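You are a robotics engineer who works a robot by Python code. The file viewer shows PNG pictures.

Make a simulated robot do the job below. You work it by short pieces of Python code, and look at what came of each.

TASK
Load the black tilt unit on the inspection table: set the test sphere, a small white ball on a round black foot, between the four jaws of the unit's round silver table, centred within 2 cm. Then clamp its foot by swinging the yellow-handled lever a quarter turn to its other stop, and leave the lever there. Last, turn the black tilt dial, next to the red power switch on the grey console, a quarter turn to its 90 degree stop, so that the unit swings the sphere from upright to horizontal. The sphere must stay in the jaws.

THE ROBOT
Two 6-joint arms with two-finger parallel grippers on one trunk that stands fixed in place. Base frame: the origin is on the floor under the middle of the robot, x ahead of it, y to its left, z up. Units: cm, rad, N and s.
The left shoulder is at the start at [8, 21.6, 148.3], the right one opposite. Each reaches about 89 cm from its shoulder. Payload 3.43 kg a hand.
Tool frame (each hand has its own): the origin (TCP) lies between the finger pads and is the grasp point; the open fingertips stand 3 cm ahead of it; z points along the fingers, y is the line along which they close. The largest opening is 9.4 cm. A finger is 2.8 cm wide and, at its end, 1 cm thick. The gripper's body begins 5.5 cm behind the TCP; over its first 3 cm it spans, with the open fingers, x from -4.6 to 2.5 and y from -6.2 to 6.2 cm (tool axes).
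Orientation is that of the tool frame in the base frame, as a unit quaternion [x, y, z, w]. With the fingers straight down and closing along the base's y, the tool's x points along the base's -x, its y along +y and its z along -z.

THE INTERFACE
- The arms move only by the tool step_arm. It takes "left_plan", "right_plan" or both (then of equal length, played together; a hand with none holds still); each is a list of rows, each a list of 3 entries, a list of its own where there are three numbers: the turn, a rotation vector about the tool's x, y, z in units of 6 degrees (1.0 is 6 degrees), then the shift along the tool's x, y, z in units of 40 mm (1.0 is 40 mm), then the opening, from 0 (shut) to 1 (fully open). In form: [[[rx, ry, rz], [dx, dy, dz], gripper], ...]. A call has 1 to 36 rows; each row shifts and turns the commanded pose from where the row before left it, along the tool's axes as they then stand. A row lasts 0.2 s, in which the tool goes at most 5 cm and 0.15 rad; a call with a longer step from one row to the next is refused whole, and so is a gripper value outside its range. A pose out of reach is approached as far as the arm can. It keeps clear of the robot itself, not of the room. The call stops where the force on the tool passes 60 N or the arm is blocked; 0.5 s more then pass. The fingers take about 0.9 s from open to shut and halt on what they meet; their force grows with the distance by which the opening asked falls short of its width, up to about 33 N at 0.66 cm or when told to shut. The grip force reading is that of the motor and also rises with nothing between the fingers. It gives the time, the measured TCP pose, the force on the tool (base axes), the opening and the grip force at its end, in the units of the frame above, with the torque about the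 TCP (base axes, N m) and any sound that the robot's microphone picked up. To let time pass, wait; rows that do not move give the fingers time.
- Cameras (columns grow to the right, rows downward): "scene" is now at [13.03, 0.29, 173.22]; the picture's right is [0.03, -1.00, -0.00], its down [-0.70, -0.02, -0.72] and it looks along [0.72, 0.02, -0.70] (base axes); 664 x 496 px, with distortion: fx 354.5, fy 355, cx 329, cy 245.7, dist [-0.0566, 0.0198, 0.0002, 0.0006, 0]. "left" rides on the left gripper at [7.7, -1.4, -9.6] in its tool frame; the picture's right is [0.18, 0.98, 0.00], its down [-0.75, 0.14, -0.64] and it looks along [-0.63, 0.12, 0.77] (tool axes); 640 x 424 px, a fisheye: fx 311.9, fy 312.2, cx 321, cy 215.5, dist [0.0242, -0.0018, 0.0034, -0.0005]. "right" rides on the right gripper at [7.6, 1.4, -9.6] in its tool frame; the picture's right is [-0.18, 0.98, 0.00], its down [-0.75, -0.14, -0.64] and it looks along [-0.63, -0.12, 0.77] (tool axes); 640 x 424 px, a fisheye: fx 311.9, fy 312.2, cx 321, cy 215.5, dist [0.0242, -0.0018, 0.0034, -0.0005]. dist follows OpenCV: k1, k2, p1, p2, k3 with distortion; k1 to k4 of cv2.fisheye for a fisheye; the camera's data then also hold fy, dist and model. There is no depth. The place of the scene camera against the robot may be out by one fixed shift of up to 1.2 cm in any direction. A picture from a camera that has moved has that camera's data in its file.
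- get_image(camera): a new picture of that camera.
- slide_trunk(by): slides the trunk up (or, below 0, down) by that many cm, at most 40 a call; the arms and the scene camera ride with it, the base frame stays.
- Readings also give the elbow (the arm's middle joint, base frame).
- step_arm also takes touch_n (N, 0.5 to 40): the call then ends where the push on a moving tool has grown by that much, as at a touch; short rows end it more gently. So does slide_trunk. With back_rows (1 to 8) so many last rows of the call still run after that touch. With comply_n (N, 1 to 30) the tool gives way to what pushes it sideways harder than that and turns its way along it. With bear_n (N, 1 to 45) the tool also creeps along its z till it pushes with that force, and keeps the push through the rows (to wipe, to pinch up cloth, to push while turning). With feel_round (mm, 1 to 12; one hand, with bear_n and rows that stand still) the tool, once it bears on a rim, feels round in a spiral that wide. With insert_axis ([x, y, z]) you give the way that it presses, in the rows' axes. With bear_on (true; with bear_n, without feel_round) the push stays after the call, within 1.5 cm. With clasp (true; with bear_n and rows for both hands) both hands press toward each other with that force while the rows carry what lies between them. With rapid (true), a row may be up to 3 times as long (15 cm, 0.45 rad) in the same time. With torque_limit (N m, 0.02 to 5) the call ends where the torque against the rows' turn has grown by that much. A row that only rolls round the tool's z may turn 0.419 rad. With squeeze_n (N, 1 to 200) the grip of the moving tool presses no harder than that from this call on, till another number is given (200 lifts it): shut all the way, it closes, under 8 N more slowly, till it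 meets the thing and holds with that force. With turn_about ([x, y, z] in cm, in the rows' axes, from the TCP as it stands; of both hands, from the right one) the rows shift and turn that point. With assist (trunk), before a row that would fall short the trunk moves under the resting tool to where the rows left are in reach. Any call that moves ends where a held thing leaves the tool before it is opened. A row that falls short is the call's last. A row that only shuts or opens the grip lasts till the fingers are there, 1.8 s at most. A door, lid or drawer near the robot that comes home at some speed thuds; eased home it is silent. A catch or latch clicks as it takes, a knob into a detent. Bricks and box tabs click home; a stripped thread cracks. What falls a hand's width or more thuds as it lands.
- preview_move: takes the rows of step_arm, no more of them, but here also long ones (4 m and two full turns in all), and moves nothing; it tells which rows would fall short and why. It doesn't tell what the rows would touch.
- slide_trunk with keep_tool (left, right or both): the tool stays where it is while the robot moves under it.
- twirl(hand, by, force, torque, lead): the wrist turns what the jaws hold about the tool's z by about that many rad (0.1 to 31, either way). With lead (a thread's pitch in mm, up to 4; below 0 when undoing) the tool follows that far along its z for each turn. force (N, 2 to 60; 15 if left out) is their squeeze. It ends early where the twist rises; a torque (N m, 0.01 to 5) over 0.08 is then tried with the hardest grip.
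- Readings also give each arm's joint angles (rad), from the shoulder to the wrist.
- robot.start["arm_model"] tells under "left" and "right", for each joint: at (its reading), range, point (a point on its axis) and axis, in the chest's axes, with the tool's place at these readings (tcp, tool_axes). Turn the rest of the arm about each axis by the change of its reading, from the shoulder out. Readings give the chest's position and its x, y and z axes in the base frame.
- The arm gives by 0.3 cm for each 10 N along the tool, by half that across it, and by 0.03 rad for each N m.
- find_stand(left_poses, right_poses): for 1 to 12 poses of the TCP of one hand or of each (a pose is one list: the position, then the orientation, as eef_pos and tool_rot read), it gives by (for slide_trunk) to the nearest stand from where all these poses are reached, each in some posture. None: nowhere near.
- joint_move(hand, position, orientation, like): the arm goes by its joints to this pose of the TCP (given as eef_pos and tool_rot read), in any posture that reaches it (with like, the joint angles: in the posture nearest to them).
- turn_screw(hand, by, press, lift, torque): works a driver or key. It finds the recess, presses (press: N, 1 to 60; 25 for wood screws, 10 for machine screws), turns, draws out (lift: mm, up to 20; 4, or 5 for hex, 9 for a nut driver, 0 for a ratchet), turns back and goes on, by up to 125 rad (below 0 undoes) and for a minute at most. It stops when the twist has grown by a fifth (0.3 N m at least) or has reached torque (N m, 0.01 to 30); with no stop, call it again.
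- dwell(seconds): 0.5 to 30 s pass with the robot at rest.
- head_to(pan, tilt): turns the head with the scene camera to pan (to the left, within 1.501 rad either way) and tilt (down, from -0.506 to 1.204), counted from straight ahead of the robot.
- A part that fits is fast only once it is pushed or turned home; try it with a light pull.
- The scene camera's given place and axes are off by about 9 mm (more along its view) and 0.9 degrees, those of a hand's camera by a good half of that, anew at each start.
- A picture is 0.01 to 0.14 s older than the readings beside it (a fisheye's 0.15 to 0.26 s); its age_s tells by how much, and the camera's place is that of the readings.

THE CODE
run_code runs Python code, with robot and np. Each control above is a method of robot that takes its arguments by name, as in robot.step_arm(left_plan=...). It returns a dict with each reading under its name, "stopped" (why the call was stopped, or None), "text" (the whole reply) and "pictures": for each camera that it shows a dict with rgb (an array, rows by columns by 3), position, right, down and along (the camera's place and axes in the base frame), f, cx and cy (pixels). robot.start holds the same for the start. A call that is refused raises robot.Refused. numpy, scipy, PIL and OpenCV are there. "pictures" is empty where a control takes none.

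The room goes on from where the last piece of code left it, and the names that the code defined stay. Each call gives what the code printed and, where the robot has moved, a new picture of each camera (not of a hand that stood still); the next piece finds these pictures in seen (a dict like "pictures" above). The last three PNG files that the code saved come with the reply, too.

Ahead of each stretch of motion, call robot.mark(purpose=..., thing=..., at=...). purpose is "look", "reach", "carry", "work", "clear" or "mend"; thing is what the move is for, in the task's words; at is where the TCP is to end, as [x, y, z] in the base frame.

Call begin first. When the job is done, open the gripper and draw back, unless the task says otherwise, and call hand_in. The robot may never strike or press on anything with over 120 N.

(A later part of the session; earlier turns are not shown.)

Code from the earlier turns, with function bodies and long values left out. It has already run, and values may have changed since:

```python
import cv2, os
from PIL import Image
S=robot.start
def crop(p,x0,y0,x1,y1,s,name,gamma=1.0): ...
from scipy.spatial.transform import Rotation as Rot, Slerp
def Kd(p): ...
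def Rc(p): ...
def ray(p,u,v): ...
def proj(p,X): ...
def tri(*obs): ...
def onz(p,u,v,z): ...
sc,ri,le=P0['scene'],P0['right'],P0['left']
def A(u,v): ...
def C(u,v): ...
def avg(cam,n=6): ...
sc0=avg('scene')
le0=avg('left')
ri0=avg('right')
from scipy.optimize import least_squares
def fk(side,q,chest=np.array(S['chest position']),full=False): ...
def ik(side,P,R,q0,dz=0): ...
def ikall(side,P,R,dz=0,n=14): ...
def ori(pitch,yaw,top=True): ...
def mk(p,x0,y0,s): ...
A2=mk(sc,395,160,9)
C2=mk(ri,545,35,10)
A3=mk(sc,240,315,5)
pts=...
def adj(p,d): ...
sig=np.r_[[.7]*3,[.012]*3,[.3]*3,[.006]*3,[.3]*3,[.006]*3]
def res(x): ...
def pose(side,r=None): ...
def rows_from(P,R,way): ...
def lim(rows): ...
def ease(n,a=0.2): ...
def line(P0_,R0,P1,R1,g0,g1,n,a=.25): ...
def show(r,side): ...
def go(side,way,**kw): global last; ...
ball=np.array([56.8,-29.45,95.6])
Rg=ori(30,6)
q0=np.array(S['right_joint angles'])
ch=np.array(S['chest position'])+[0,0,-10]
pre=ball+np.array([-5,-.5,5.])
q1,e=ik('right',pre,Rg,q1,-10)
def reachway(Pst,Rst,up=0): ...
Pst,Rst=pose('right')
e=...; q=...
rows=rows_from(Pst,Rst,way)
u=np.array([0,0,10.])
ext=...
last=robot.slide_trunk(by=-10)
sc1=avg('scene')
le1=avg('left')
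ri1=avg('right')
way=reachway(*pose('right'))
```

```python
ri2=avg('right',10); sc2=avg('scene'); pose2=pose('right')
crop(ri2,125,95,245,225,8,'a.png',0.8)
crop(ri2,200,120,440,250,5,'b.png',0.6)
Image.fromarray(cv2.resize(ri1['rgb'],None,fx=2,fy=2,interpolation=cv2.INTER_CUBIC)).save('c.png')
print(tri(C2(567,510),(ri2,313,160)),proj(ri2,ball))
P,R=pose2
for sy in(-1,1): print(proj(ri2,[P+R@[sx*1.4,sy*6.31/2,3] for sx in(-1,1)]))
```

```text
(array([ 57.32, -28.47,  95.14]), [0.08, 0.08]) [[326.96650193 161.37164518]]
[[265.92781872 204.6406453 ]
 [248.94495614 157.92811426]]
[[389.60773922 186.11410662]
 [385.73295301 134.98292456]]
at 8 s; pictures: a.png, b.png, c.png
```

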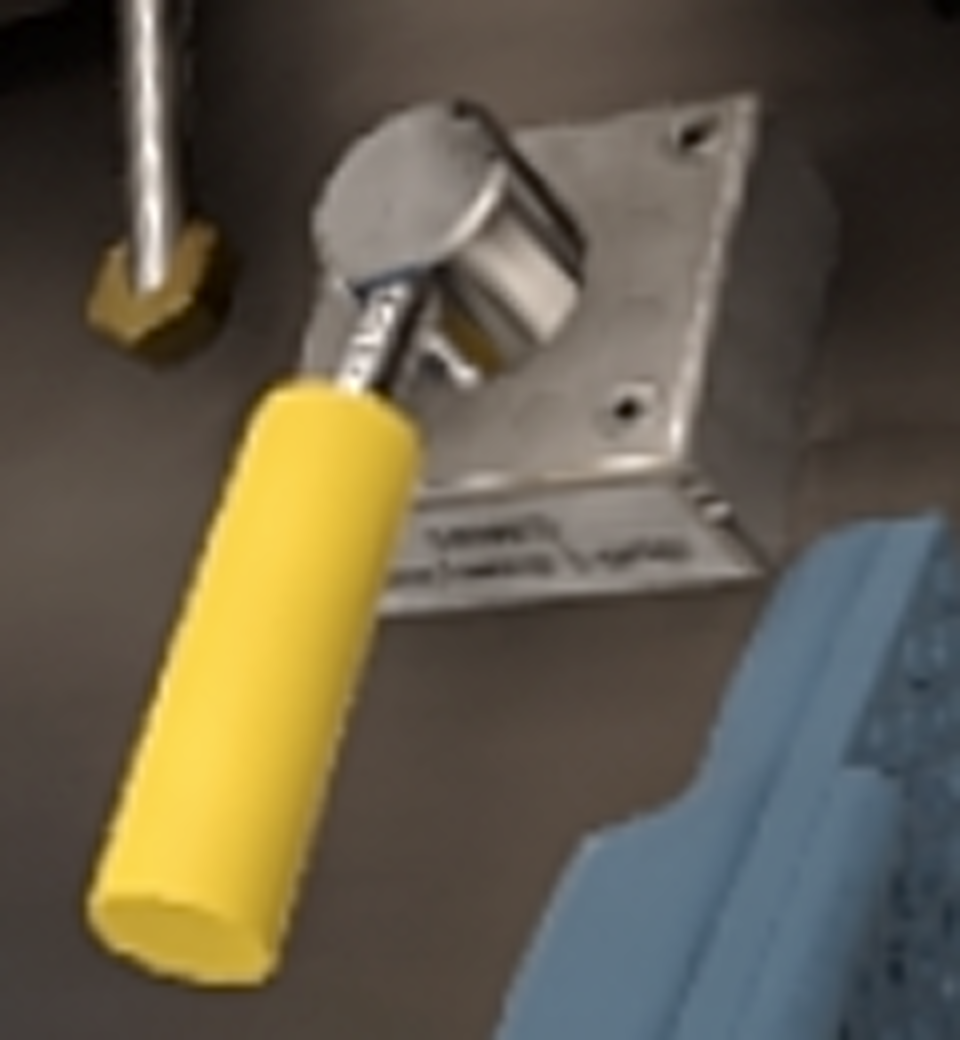

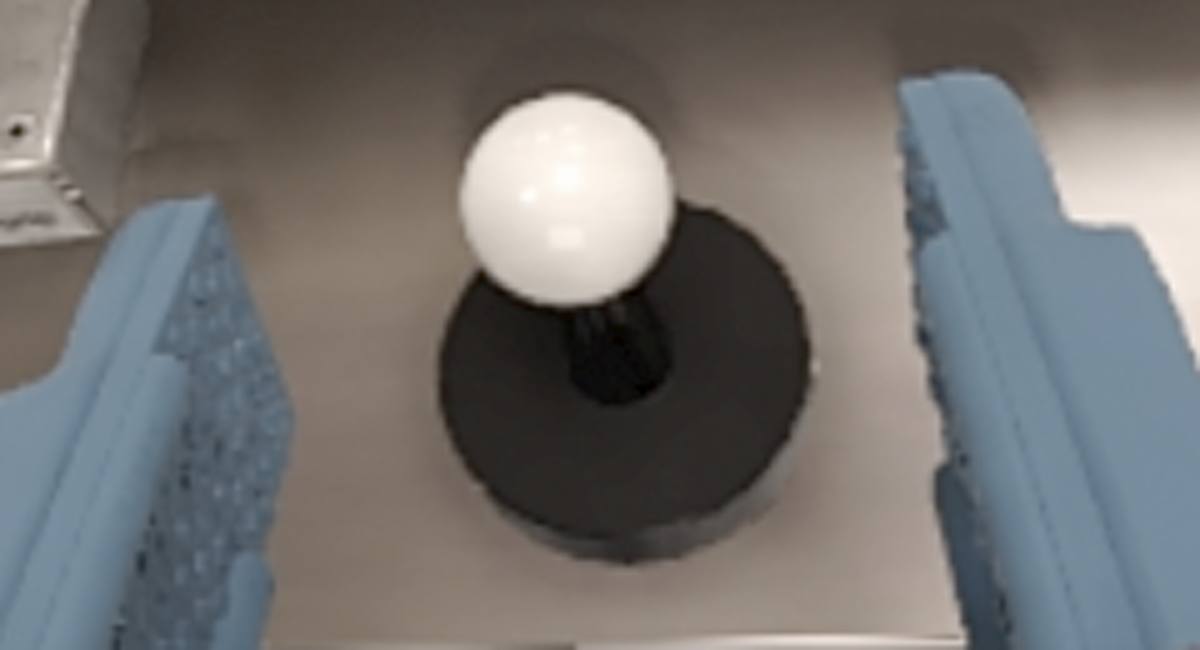

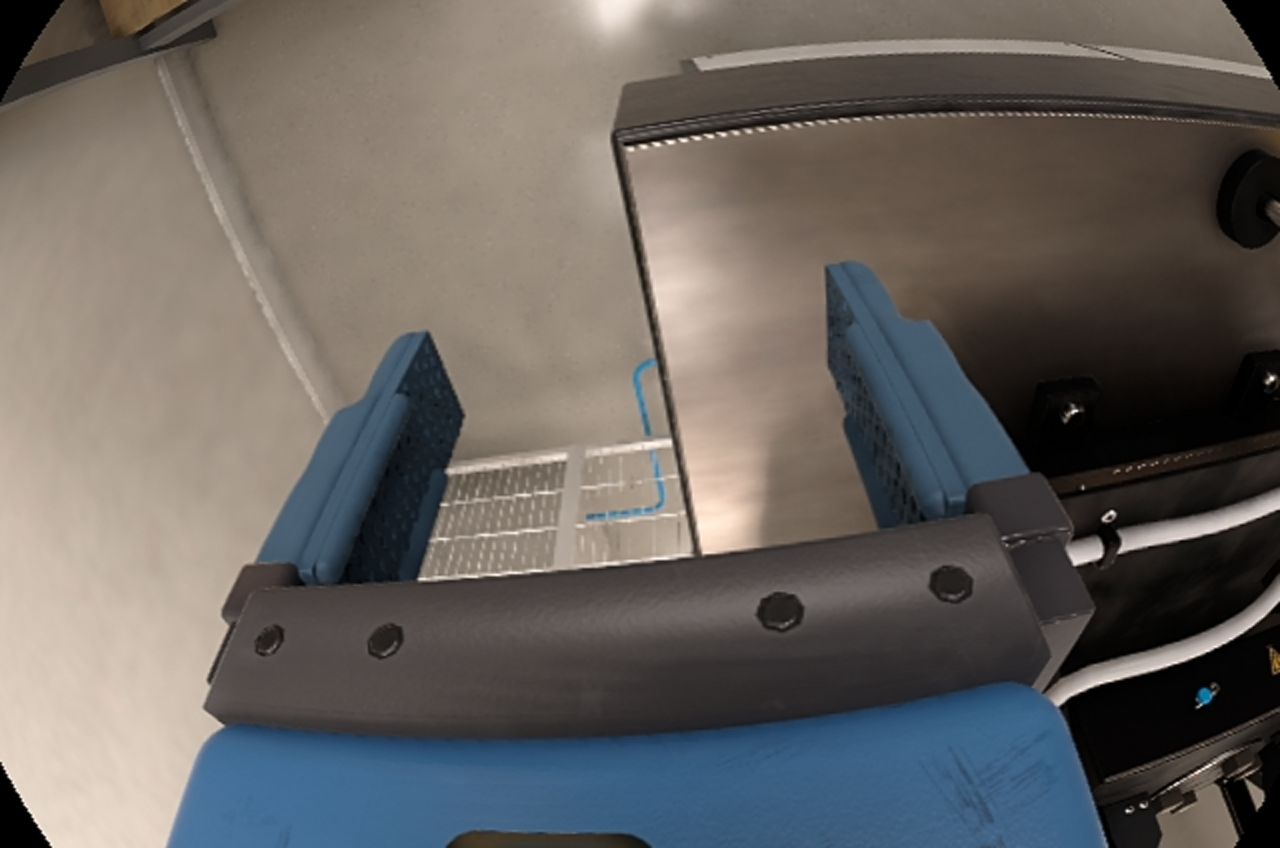

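```python
for p in(sc,sc0,sc1,sc2):p['cam']=0
for p in(ri,ri0,ri1,ri2):p['cam']=1
for p in(le,le0,le1):p['cam']=2
def adjc(p,d):
    q=dict(p);R0=Rc(p);U,_,V=np.linalg.svd(R0);R0=U@V;R=R0@Rot.from_rotvec(d[3:]).as_matrix()
    q['position']=p['position']+R0@d[:3];q['right'],q['down'],q['along']=R.T;return q
Ra=mk(ri2,125,95,8);Rb=mk(ri2,200,120,5);R1=mk(ri1,0,0,2)
pts['ball'].append(Rb(567,199));pts['v_nr'].append(Ra(627,408));pts['v_fr'].append(Ra(693,136));pts['y_hub'].append(Ra(408,190))
pts['boltL']+=[(ri2,256.5,72.5),R1(1271,380)];pts['boltR']+=[(ri2,449.5,61),R1(1071,412)];pts['s2'].append(R1(1109,516));pts['blue'].append(R1(1204,695))
pts['w1'].append(R1(1147,807));pts['w2'].append(R1(1130,810));pts['b_hub'].append((ri2,55.5,149.5))
pts['y_end']=[Ra(183,940),A3(857,256)]
pts['k_hub'].append((le1,285,20));pts['k_fl'].append((le1,311.5,46));pts['k_fr'].append((le1,258,39))
# tool-frame cameras
def toolcam(p,P,R):
    q=dict(p);q['position']=R.T@(p['position']-P)
    for k in('right','down','along'):q[k]=R.T@p[k]
    return q
tcR=toolcam(ri2,*pose2); tcL=toolcam(le,*pose('left',S)); print(tcR['position'],tcL['position'])
tips=[(tcR,1,-6.31/2,Rb(213,197)[1:]),(tcR,-1,-6.31/2,Rb(294,412)[1:]),(tcR,1,6.31/2,Rb(899,82)[1:]),(tcR,1,-4.7,R1(428,331)[1:]),(tcR,-1,-4.7,R1(465,413)[1:]),(tcR,1,4.7,R1(825,265)[1:]),(tcR,-1,4.7,R1(828,360)[1:]),
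(tcL,1,-4.7,(226,131.5)),(tcL,1,4.7,(422,164.5)),(tcL,-1,4.7,(404,205))]
def BA(pr=True):
    global D,XX
    names=list(pts);X0=np.array([tri(*pts[n])[0] for n in names])
    pics={id(o[0]):o[0] for n in names for o in pts[n]};ids=list(pics);n0=21+6*len(ids)
    sg=np.r_[sig,.2,.1,.15,np.tile([.05]*3+[.001]*3,len(ids))]
    def res(x):
        cs={k:adjc(pics[k],x[6*pics[k]['cam']:][:6]+x[21+6*i:][:6]) for i,k in enumerate(ids)};X=x[n0:].reshape(-1,3);r=[x[:n0]/sg]
        for n,Xi in zip(names,X):
            for p,u,v in pts[n]: r.append((proj(cs[id(p)],Xi)[0]-[u,v])/.5)
        for tc,sx,y,uv in tips:
            r.append((proj(adjc(tc,x[6*tc['cam']:][:6]),[sx*(1.3+x[18]),y+np.sign(y)*x[19],3+x[20]])[0]-uv)/1.2)
        return np.concatenate(r)
    s=least_squares(res,np.r_[np.zeros(n0),X0.ravel()],x_scale=np.r_[sg,np.ones(X0.size)],loss='soft_l1',f_scale=2,max_nfev=15)
    D=s.x[:18].reshape(3,6);XX=dict(zip(names,s.x[n0:].reshape(-1,3)))
    print(D.round(3),s.x[18:21].round(2),np.abs(s.fun).max(),np.sqrt((s.fun**2).mean()))
    if pr:
        for n in names: print(n,XX[n].round(2))
BA()
def cal(p): return adjc(p,D[p['cam']])
def co(o): return (cal(o[0]),o[1],o[2])
o,r1=ray(*co(Rb(459,199)));_,r2=ray(*co(Rb(675,199)));print('ball dia',2*np.linalg.norm(XX['ball']-o)*np.sin(np.arccos(r1@r2)/2))
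```

```text
[ 7.64843888  1.42746118 -9.49479528] [ 7.74       -1.46923708 -9.61708076]
[[-0.553  0.64   0.836  0.014 -0.     0.004]
 [ 0.29   0.026 -0.047  0.001  0.004 -0.006]
 [-0.019  0.13  -0.226  0.002 -0.004  0.004]] [0.01 0.03 0.06] 1.9853304103389746 0.46662903763978536
ball [ 56.74 -29.04  96.04]
blue [ 80.65 -33.16 106.3 ]
warn [ 81.37 -25.08 106.  ]
boltL [ 69.28 -22.41  91.89]
boltR [ 69.38 -40.48  91.58]
s1 [ 68.72 -27.94  99.83]
s2 [ 68.82 -42.89  99.74]
red [ 87.82 -30.84 109.72]
Lbr screw [ 87.72 -21.4  116.9 ]
post screw [ 96.64 -21.34 121.16]
w1 [ 88.72 -35.1  110.29]
w2 [ 88.92 -36.29 110.12]
v_nr [ 60.86 -19.02  92.74]
v_fr [ 64.43 -19.07  92.77]
v_fl [ 64.41 -14.73  92.84]
b_fl [64.36  3.12 92.72]
b_fr [64.4  -1.12 92.72]
k_fl [64.34 20.04 92.8 ]
k_fr [64.38 15.95 92.68]
k_hub [62.53 17.95 94.7 ]
b_hub [62.67  0.92 94.52]
y_hub [ 62.63 -17.01  94.74]
reset [56.82 56.77 94.49]
zero [56.85 64.32 94.35]
index [62.52 56.82 94.31]
meas [62.52 64.38 94.18]
y_end [ 54.2  -16.94  95.23]
ball dia 2.551543017670833
at 8 s; pictures: none, as the robot has not moved
```

```python
ball=XX['ball'].copy()
def circfit(Ps):
    Ps=np.array(Ps)[:,:2];a=np.linalg.lstsq(np.c_[2*Ps,np.ones(len(Ps))],(Ps**2).sum(1),rcond=None)[0];return a[:2].round(2),round(float(np.sqrt(a[2]+a[:2]@a[:2])),2)
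for z in(90.8,91.2,91.6):
    print(z,circfit([onz(*co(Rb(u,v)),z) for u,v in[(482,270),(438,380),(480,485),(620,538),(760,480),(812,365),(770,250),(690,202)]]),circfit([onz(*co(C2(u,v)),z) for u,v in[(340,188),(440,230),(480,360),(310,580),(185,400),(240,250)]]))
grasp=ball-1.2*Rg[:,2]
robot.mark(purpose='reach',thing='test sphere',at=grasp.tolist())
P,R=pose('right')
way=line(P,R,grasp,Rg,.65,.45,6)
r=go('right',way)
ri3=avg('right');ri3['cam']=1; print(proj(cal(ri3),ball),grasp)
```

```text
90.8 (array([ 56.96, -28.9 ]), 2.82) (array([ 57.  , -28.52]), 2.8)
91.2 (array([ 56.78, -28.96]), 2.76) (array([ 56.88, -28.9 ]), 2.77)
91.6 (array([ 56.6 , -29.02]), 2.71) (array([ 56.77, -29.27]), 2.74)
stopped: None t 9.3 {'eef_pos': [55.74, -29.1, 96.96], 'tool_rot': [0.865, 0.047, 0.499, -0.024], 'force': [0.4, 0.2, 0.7], 'wrist_torque': [0.01, -0.02, -0.01], 'finger_gap': 4.4, 'finger_force': 0.1, 'joint angles': [0.304, -0.103, 0.0, 1.951, 0.459, -0.894, 2.623], 'elbow': [7.94, -21.37, 102.09], "joints allow a turn about the tool's z of": [0.349, -5.585]}
   right joints allow a turn about the tool's z of: [0.349, -5.585]
[[315.5577334  194.35007314]] [ 55.7024748  -29.14708668  96.64081078]
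at 9 s; pictures: scene, right
```

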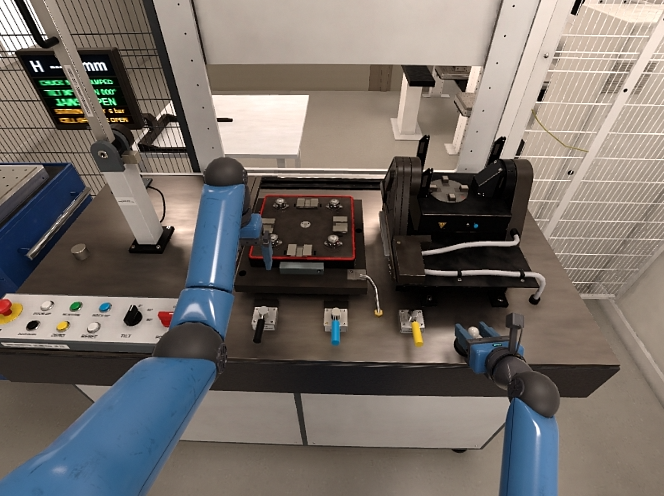

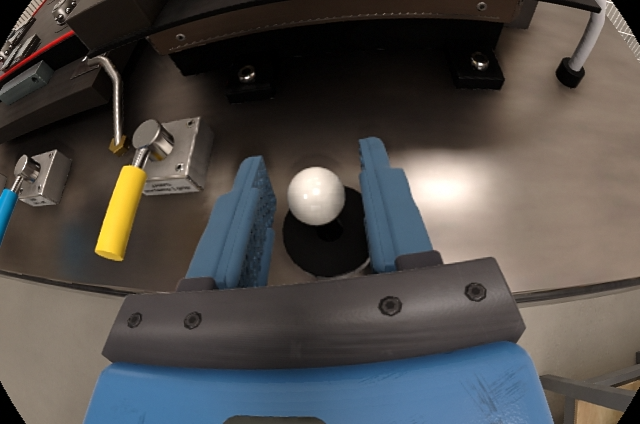

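```python
Z=[0,0,0]
last=robot.step_arm(right_plan=[[Z,Z,0.0]],squeeze_n=25); show(last,'right')
ri4=avg('right',10);ri4['cam']=1; pose4=pose('right')
crop(ri4,85,105,225,270,7,'a.png',0.8)
crop(ri4,240,125,420,295,6,'b.png',0.6)
```

```text
stopped: None t 10.5 {'eef_pos': [55.75, -29.07, 96.99], 'tool_rot': [0.865, 0.047, 0.499, -0.025], 'force': [-0.4, 0.2, 0.9], 'mean force': [0.08, 0.18, 0.47], 'wrist_torque': [-0.06, 0.05, -0.02], 'finger_gap': 2.42, 'finger_force': 22.1, 'joint angles': [0.302, -0.103, 0.0, 1.953, 0.456, -0.894, 2.627], 'elbow': [8.0, -21.47, 102.07], "joints allow a turn about the tool's z of": [0.349, -5.585]}
   right joints allow a turn about the tool's z of: [0.349, -5.585]
at 11 s; pictures: scene, right, a.png, b.png
```

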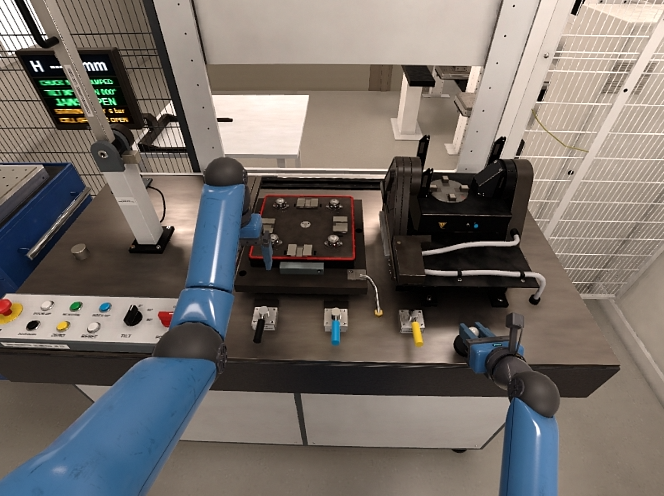

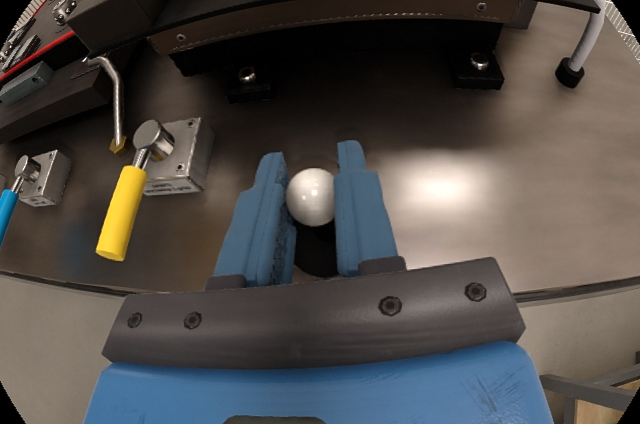

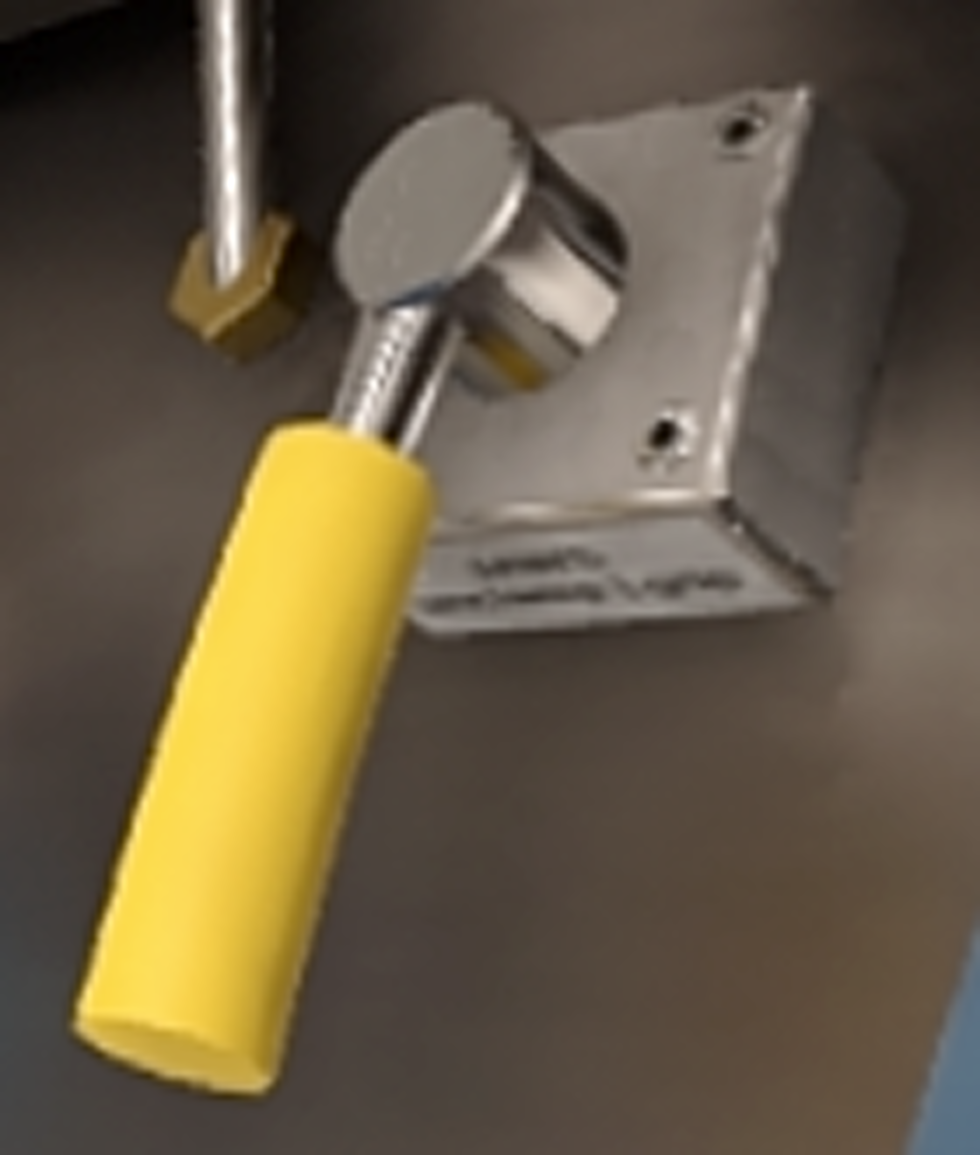

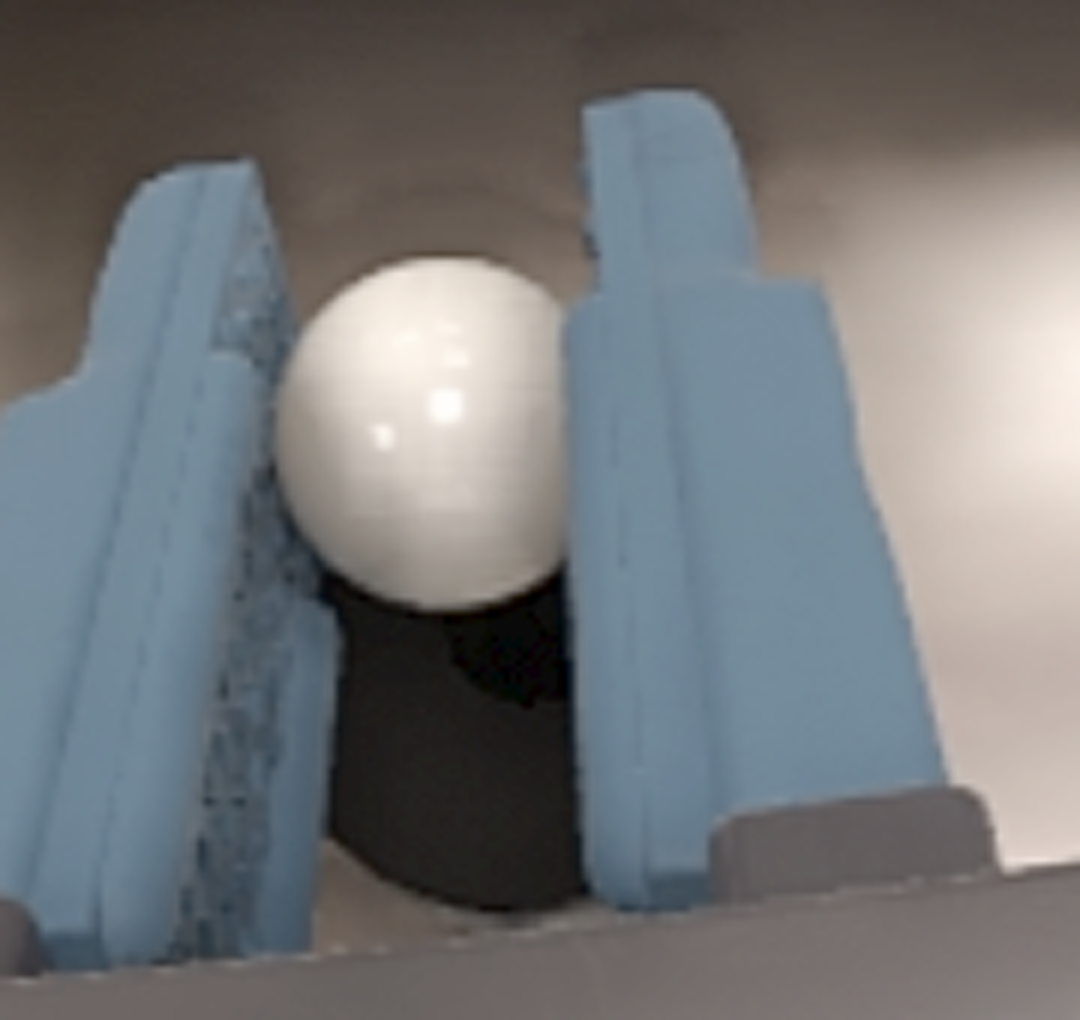

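```python
def bez(cp,n,a=.2):
    cp=np.array(cp,float);tt=np.linspace(0,1,400);from scipy.special import comb
    k=len(cp)-1;B=sum(comb(k,i)*((1-tt)**(k-i)*tt**i)[:,None]*cp[i] for i in range(k+1))
    s=np.r_[0,np.cumsum(np.linalg.norm(np.diff(B,axis=0),axis=1))];s/=s[-1]
    return [np.array([np.interp(t,s,B[:,j]) for j in range(3)]) for t in ease(n,a)]
robot.mark(purpose='carry',thing='test sphere',at=[90.0,-27.7,116.7])
P,R=pose('right'); hov=np.array([82.5,-28.0,120.3])
way=[(p,R,0) for p in bez([P,P+[0,0,24],hov],18)]
print(lim(rows_from(P,R,way)))
r=go('right',way)
ri5=avg('right',10);ri5['cam']=1; pose5=pose('right'); sc5=avg('scene');sc5['cam']=0
crop(ri5,190,40,450,295,4,'a.png',0.7)
crop(sc5,395,120,535,230,8,'b.png',0.6)
```

```text
(18, np.float64(0.0), np.float64(2.83))
stopped: None t 15.1 {'eef_pos': [82.49, -28.2, 120.21], 'tool_rot': [0.866, 0.046, 0.498, -0.024], 'force': [0.2, 0.3, -3.1], 'wrist_torque': [0.0, 0.03, 0.01], 'finger_gap': 2.42, 'finger_force': 22.8, 'joint angles': [0.148, 0.81, 0.0, 1.346, 0.239, -1.134, 2.906], 'elbow': [36.58, -25.84, 115.87], "joints allow a turn about the tool's z of": [0.0, -5.934]}
   right joints allow a turn about the tool's z of: [0.0, -5.934]
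at 15 s; pictures: scene, right, a.png, b.png
```

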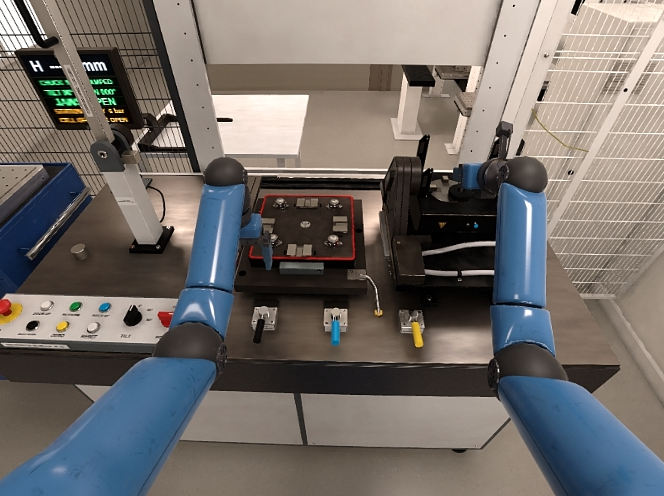

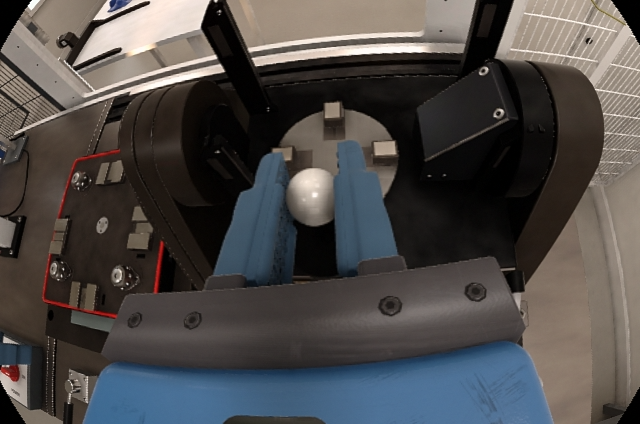

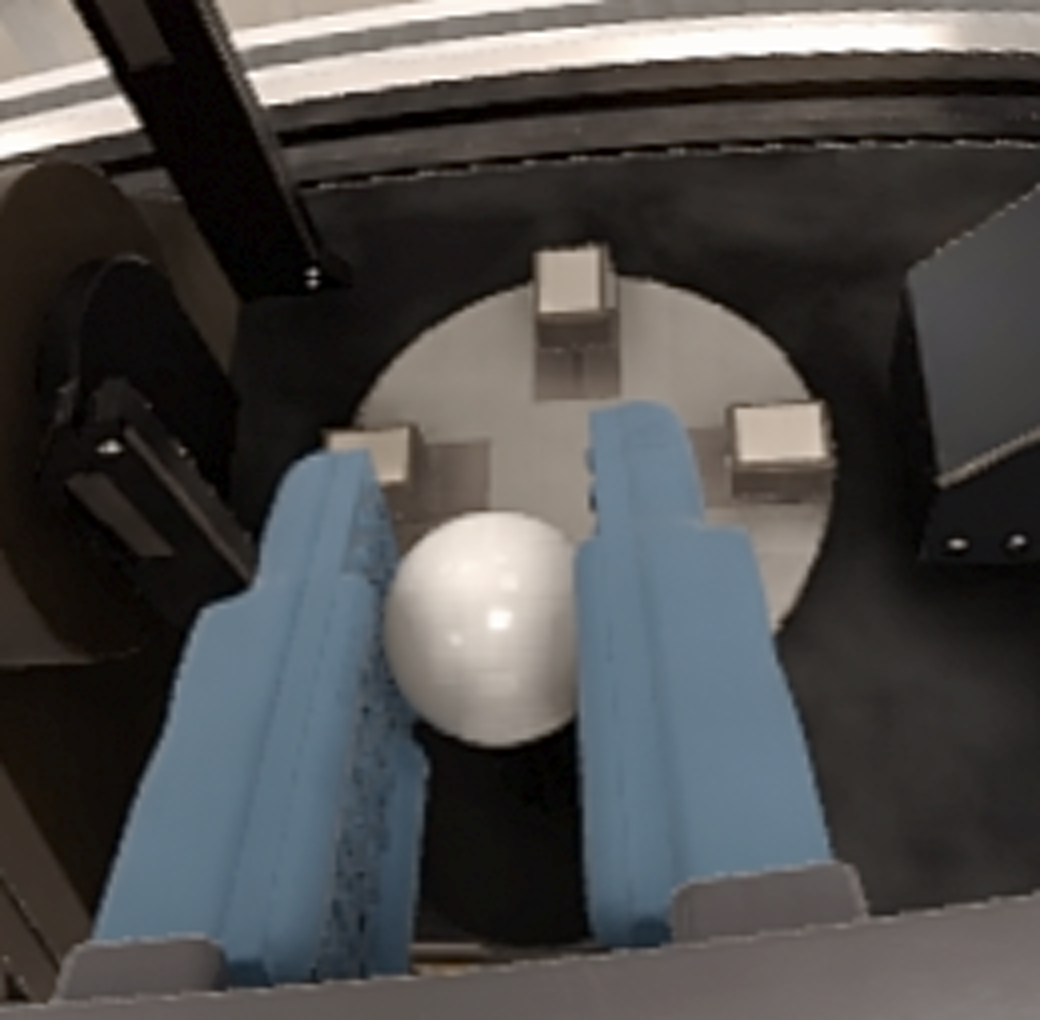

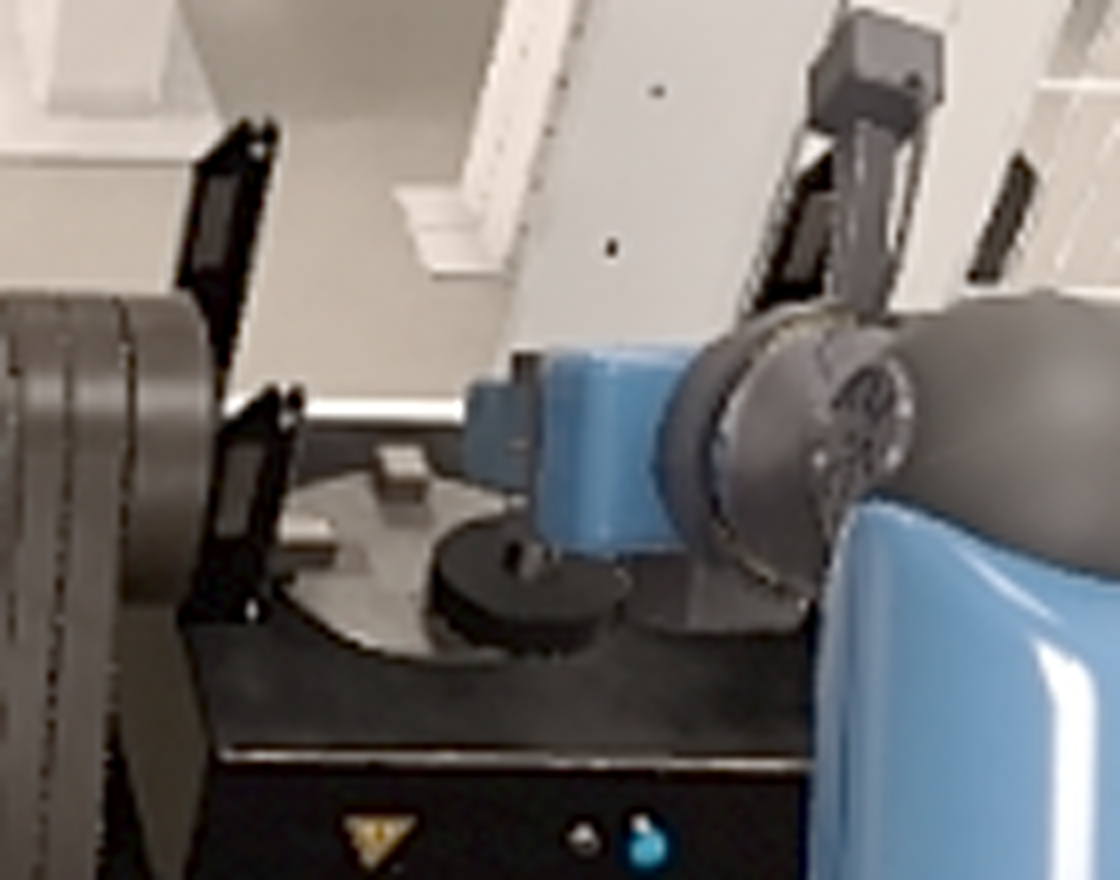

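```python
E=mk(ri5,190,40,4);F=mk(sc5,395,120,8);G=mk(ri4,85,105,7);H=mk(ri4,240,125,6)
pts['w1'].append(E(957,544));pts['w2'].append(E(1018,541));pts['Lbr screw']+=[E(109,446),F(290,416)]
pts['blue'].append(F(648,850));pts['post screw'].append(F(257,150))
pts['jfar']=[E(569,281),F(402,460),A2(383,419)];pts['jright']=[E(778,432),A2(543,505)];pts['jleft']=[E(371,456),F(305,533),A2(280,501)]
pts['v_nr'].append(G(665,434));pts['v_fr'].append(G(739,128));pts['y_hub'].append(G(432,203));pts['y_end'].append(G(176,1056))
pts['boltL'].append((ri4,247.5,74));pts['boltR'].append((ri4,480,61));pts['ball'].append((ri3,316,195.5));pts['b_hub'].append((ri4,22.5,165))
tips+=[(tcR,1,-1.21,H(251,159)[1:]),(tcR,1,1.21,H(583,108)[1:])]
BA()
for z in(109.2,109.6,110):
    print(z,circfit([onz(*co(E(u,v)),z) for u,v in[(356,420),(400,352),(460,308),(525,282),(630,275),(700,294),(770,341),(808,392),(833,480),(815,565),(782,630)]]))
zj=np.mean([XX[k][2] for k in('jfar','jleft','jright')])
for n,uv in dict(far=[(540,313),(601,309),(537,252),(597,249)],right=[(733,408),(738,461),(818,405),(824,457)],left=[(408,428),(408,480),(328,434)]).items(): print(n,[onz(*co(E(*x)),zj) for x in uv])
# ball in the tool frame
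o,r=ray(cal(tcR),*E(502,628)[1:]); bt=o+r*((pose4[1].T@(XX['ball']-pose4[0]))[0]-o[0])/r[0]; print('ball in tool',bt,pose4[1].T@(XX['ball']-pose4[0]))
```

```text
[[-0.119  0.156  0.772  0.008 -0.003  0.004]
 [ 0.278  0.034  0.022  0.002  0.005 -0.007]
 [ 0.045  0.107 -0.186  0.    -0.008  0.006]] [0.   0.02 0.06] 2.6079088514000546 0.5291165343391073
ball [ 56.68 -29.09  96.07]
blue [ 80.51 -33.26 106.3 ]
warn [ 81.28 -25.18 105.99]
boltL [ 69.18 -22.55  91.95]
boltR [ 69.3  -40.54  91.69]
s1 [ 68.63 -28.05  99.86]
s2 [ 68.73 -42.96  99.78]
red [ 87.73 -30.91 109.67]
Lbr screw [ 87.74 -21.48 116.86]
post screw [ 96.6  -21.38 121.06]
w1 [ 88.63 -35.14 110.24]
w2 [ 88.74 -36.38 110.11]
v_nr [ 60.77 -19.15  92.79]
v_fr [ 64.33 -19.16  92.8 ]
v_fl [ 64.35 -14.89  92.76]
b_fl [64.37  2.99 92.52]
b_fr [64.4  -1.27 92.55]
k_fl [64.43 20.02 92.45]
k_fr [64.45 15.88 92.36]
k_hub [62.59 17.92 94.42]
b_hub [62.68  0.82 94.42]
y_hub [ 62.53 -17.12  94.73]
reset [56.97 57.23 93.92]
zero [57.03 64.94 93.72]
index [62.75 57.32 93.69]
meas [62.79 65.02 93.52]
y_end [ 54.1  -17.14  95.34]
jfar [ 94.95 -27.77 110.77]
jright [ 90.82 -31.82 110.91]
jleft [ 90.99 -23.76 110.63]
109.2 (array([ 91.07, -27.78]), 5.28)
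109.6 (array([ 90.84, -27.83]), 5.18)
110 (array([ 90.61, -27.87]), 5.09)
far [array([ 94.12, -27.2 , 110.77]), array([ 94.11, -28.47, 110.77]), array([ 95.8 , -27.11, 110.77]), array([ 95.75, -28.4 , 110.77])]
right [array([ 91.49, -31.02, 110.77]), array([ 90.29, -31.05, 110.77]), array([ 91.49, -32.69, 110.77]), array([ 90.3 , -32.7 , 110.77])]
left [array([ 91.49, -24.55, 110.77]), array([ 90.28, -24.63, 110.77]), array([ 91.51, -22.87, 110.77])]
ball in tool [-0.33773824 -0.00193597  1.46587631] [-0.33773824  0.11570171  1.26256818]
at 15 s; pictures: none, as the robot has not moved
```

```python
cc=np.array([90.89,-27.80]); P,R=pose('right'); off=R@np.array([-.34,0,1.42]); print(off)
tgt=np.r_[cc-off[:2],118.5]
robot.mark(purpose='carry',thing='test sphere',at=[tgt[0],tgt[1],116.4])
way=[(p,R,0) for p in bez([P,tgt+[-1,0,1.6],tgt],7,.3)]
r=go('right',way); print(tgt)
ri6=avg('right',10);ri6['cam']=1; sc6=avg('scene');sc6['cam']=0
crop(ri6,190,90,460,300,4,'a.png',0.7)
crop(sc6,395,120,535,230,8,'b.png',0.6)
print([((proj(cal(ri6),XX[k])[0]-[190,90]+.5)*4-.5).round() for k in('jfar','jleft','jright')])
```

```text
[ 1.05084053  0.10505566 -1.00831418]
stopped: None t 16.9 {'eef_pos': [89.85, -27.89, 118.47], 'tool_rot': [0.866, 0.046, 0.498, -0.024], 'force': [0.7, 0.2, -2.9], 'wrist_torque': [0.01, 0.06, -0.02], 'finger_gap': 2.42, 'finger_force': 22.6, 'joint angles': [0.126, 1.04, 0.0, 0.82, 0.265, -0.846, 2.843], 'elbow': [40.73, -25.64, 123.36], "joints allow a turn about the tool's z of": [0.175, -5.76]}
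   right joints allow a turn about the tool's z of: [0.175, -5.76]
[ 89.83915947 -27.90505566 118.5       ]
[array([581., 365.]), array([342., 596.]), array([836., 589.])]
at 17 s; pictures: scene, right, a.png, b.png
```

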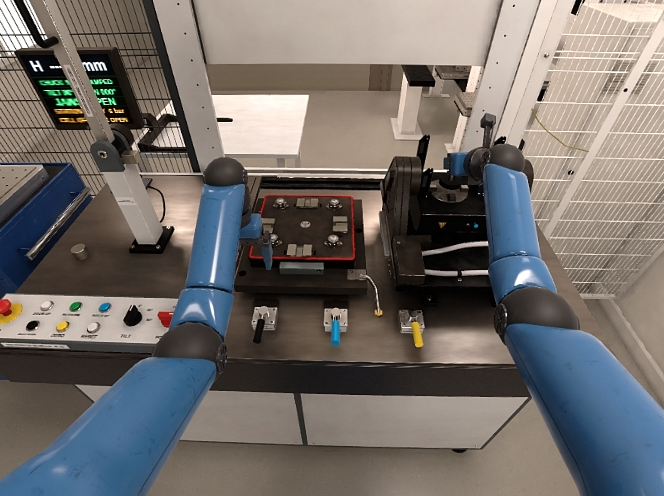

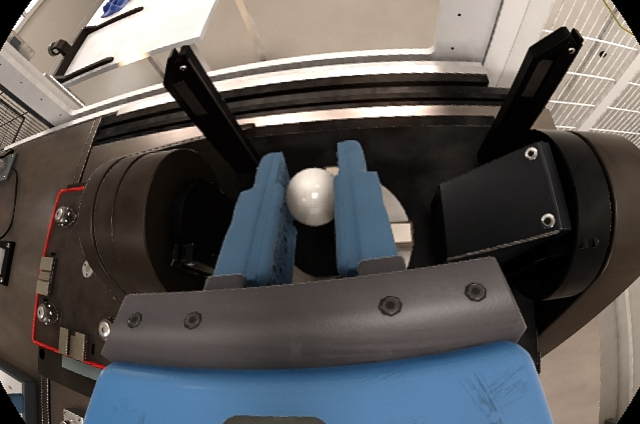

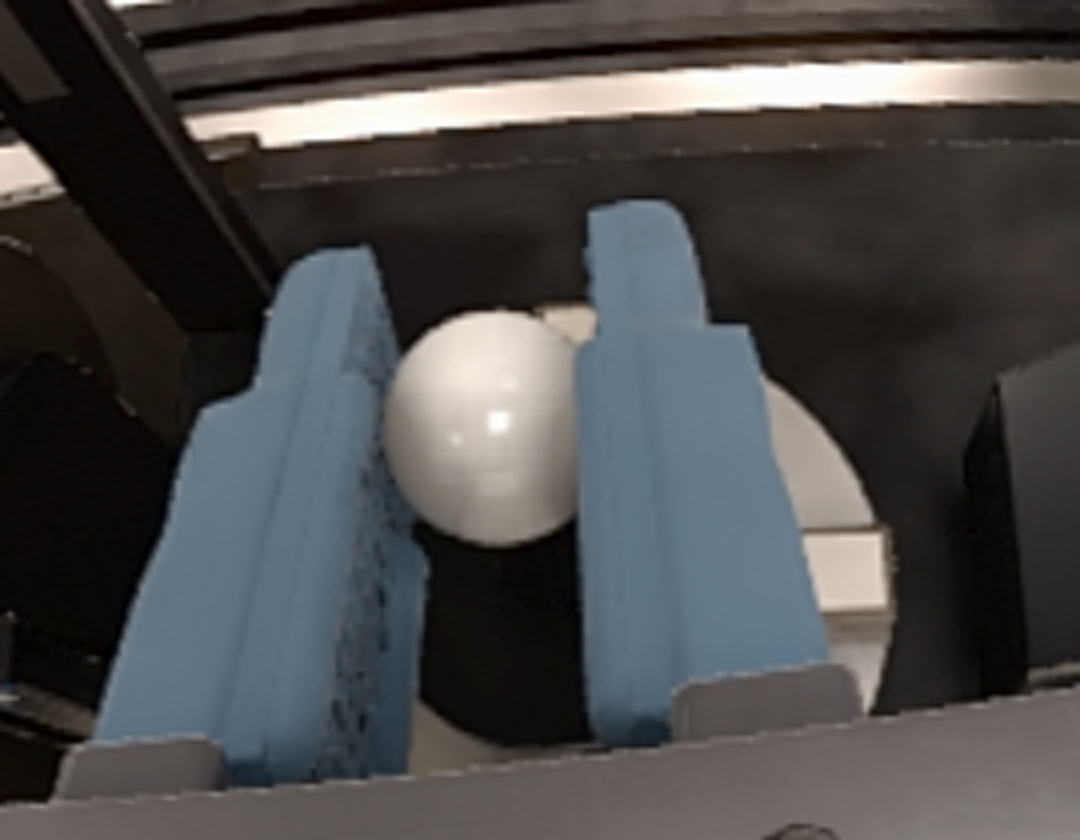

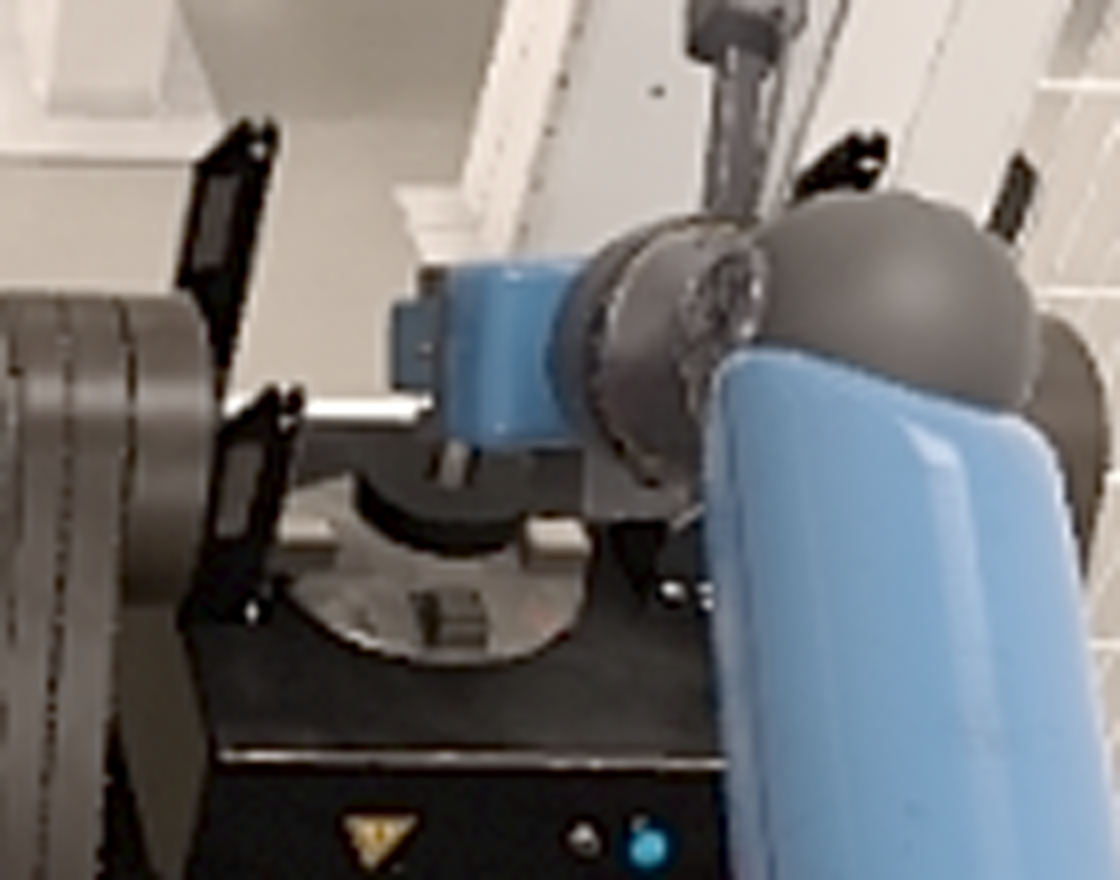

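```python
I=mk(ri6,190,90,4)
for n,a,b in[('r far outer',E(818,405),I(882,533)),('r near outer',E(824,457),I(885,604)),('far left outer',E(537,252),I(541,311)),('wedge corner',E(910,271),I(999,375)),('ws1',(ri5,483.5,71),(ri6,531,153.5)),('ws2',(ri5,499,113.5),(ri6,548,220))]:
    print(n,tri(co(a),co(b)),onz(*co(a),110.77),onz(*co(b),110.77))
for z in(109.0,109.3,109.6):
    e=[onz(*co(I(u,v)),z) for u,v in[(768,378),(820,428),(860,492),(895,600),(888,660),(874,708)]]
    s=least_squares(lambda c:np.linalg.norm(np.array(e)[:,:2]-c,axis=1)-(5.18+(109.6-z)*.25),cc);print(z,s.x.round(2),circfit([onz(*co(E(u,v)),z) for u,v in[(356,420),(400,352),(460,308),(525,282),(630,275),(700,294),(770,341),(808,392),(833,480),(815,565),(782,630)]]))
# foot top edge now
P,R=pose('right'); zt=P[2]-(96.99-91.25)
e=np.array([onz(*co(I(u,v)),zt) for u,v in[(420,700),(460,730),(520,747),(585,738)]]);print(e, np.linalg.norm(e[:,:2]-(P+off)[:2],axis=1))
```

```text
r far outer (array([ 92.02, -32.77, 109.95]), [0.01, 0.01]) [ 91.49 -32.69 110.77] [ 91.75 -32.64 110.77]
r near outer (array([ 90.81, -32.76, 109.91]), [0.03, 0.03]) [ 90.31 -32.7  110.77] [ 90.58 -32.61 110.77]
far left outer (array([ 96.43, -26.98, 110.03]), [0.02, 0.02]) [ 95.8  -27.11 110.77] [ 96.03 -27.07 110.77]
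wedge corner (array([ 94.1 , -34.73, 111.59]), [0.04, 0.04]) [ 94.78 -34.95 110.77] [ 94.47 -34.91 110.77]
ws1 (array([ 93.5 , -38.9 , 116.42]), [0.01, 0.01]) [ 99.28 -42.13 110.77] [ 96.81 -42.67 110.77]
ws2 (array([ 89.8 , -38.95, 116.42]), [0.01, 0.01]) [ 94.19 -42.2  110.77] [ 91.56 -42.74 110.77]
109.0 [ 91.22 -27.65] (array([ 91.19, -27.76]), 5.32)
109.3 [ 91.13 -27.68] (array([ 91.02, -27.79]), 5.25)
109.6 [ 91.06 -27.71] (array([ 90.84, -27.83]), 5.18)
[[ 88.83 -25.69 112.73]
 [ 88.39 -26.29 112.73]
 [ 88.15 -27.15 112.73]
 [ 88.27 -28.06 112.73]] [2.94570404 2.92218732 2.82316807 2.64518005]
at 17 s; pictures: none, as the robot has not moved
```

```python
for n,a,b in[('rfo',E(818,405),I(882,533)),('rno',E(824,457),I(885,604)),('flo',E(537,252),I(541,311)),('wc',E(910,271),I(999,375)),('ws1',(ri5,483.5,71),(ri6,531,153.5)),('ws2',(ri5,499,113.5),(ri6,548,220))]: pts[n]=[a,b]
pts['ws1'].append(A2(800,303));pts['ws2'].append(A2(838,380))
J=mk(sc6,395,120,8)
pts['red'].append(J(539,613));pts['jright'].append(J(556,531))
BA(False)
for k in('ball','jfar','jleft','jright','rfo','rno','flo','ws1','ws2','red'):print(k,XX[k].round(2))
print('stem base predicted',((proj(cal(sc6),[P[0]+1.0,P[1]+.17,zt])[0]-[395,120]+.5)*8-.5))
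for dx in(0,.3): print('centre above',dx,((proj(cal(sc6),[cc[0]+dx,-27.75,zt])[0]-[395,120]+.5)*8-.5))
```

```text
[[ 0.177 -0.114  0.494  0.004 -0.006  0.001]
 [ 0.268  0.022 -0.018  0.002  0.006 -0.005]
 [ 0.009  0.037  0.009  0.    -0.002  0.002]] [0.01 0.02 0.08] 4.418076571482175 0.8065719297281935
ball [ 56.65 -29.1   96.19]
jfar [ 94.72 -27.83 111.06]
jleft [ 90.91 -23.83 110.77]
jright [ 90.68 -31.84 111.13]
rfo [ 92.03 -32.81 109.94]
rno [ 90.82 -32.79 109.91]
flo [ 96.48 -27.   110.  ]
ws1 [ 93.49 -38.93 116.47]
ws2 [ 89.78 -38.97 116.47]
red [ 87.73 -30.94 109.78]
stem base predicted [439.45793057 480.88321353]
centre above 0 [440.12920215 480.20305087]
centre above 0.3 [438.1288624  474.96251763]
at 17 s; pictures: none, as the robot has not moved
```

```python
P,R=pose('right')
way=[(P+[.18,0,-.3],R,0),(P+[.33,0,-.6],R,0)]+[(P+[.33,0,-.6-.3*i],R,0) for i in range(1,4)]+[(P+[.33,0,-1.5-.2*i],R,0) for i in range(1,10)]
r=go('right',way,touch_n=3)
ri7=avg('right',10);ri7['cam']=1; sc7=avg('scene');sc7['cam']=0
crop(ri7,190,90,460,300,4,'a.png',0.7)
crop(sc7,395,120,535,230,8,'b.png',0.6)
```

```text
stopped: stopped in row 11 (right hand): the force on the tool changed by as much as was asked; the commanded pose now lies on the row's line, as far along as the tool got t 19.6 {'eef_pos': [90.02, -27.84, 116.35], 'tool_rot': [0.864, 0.047, 0.5, -0.025], 'force': [0.1, 0.7, -1.5], 'wrist_torque': [0.01, -0.04, -0.01], 'finger_gap': 2.42, 'finger_force': 22.3, 'joint angles': [0.124, 1.038, 0.0, 0.756, 0.283, -0.775, 2.817], 'elbow': [40.69, -25.57, 122.96], "joints allow a turn about the tool's z of": [0.175, -5.76]}
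   right joints allow a turn about the tool's z of: [0.175, -5.76]
   stopped in row 11 (right hand): the force on the tool changed by as much as was asked; the commanded pose now lies on the row's line, as far along as the tool got
at 20 s; pictures: scene, right, a.png, b.png
```

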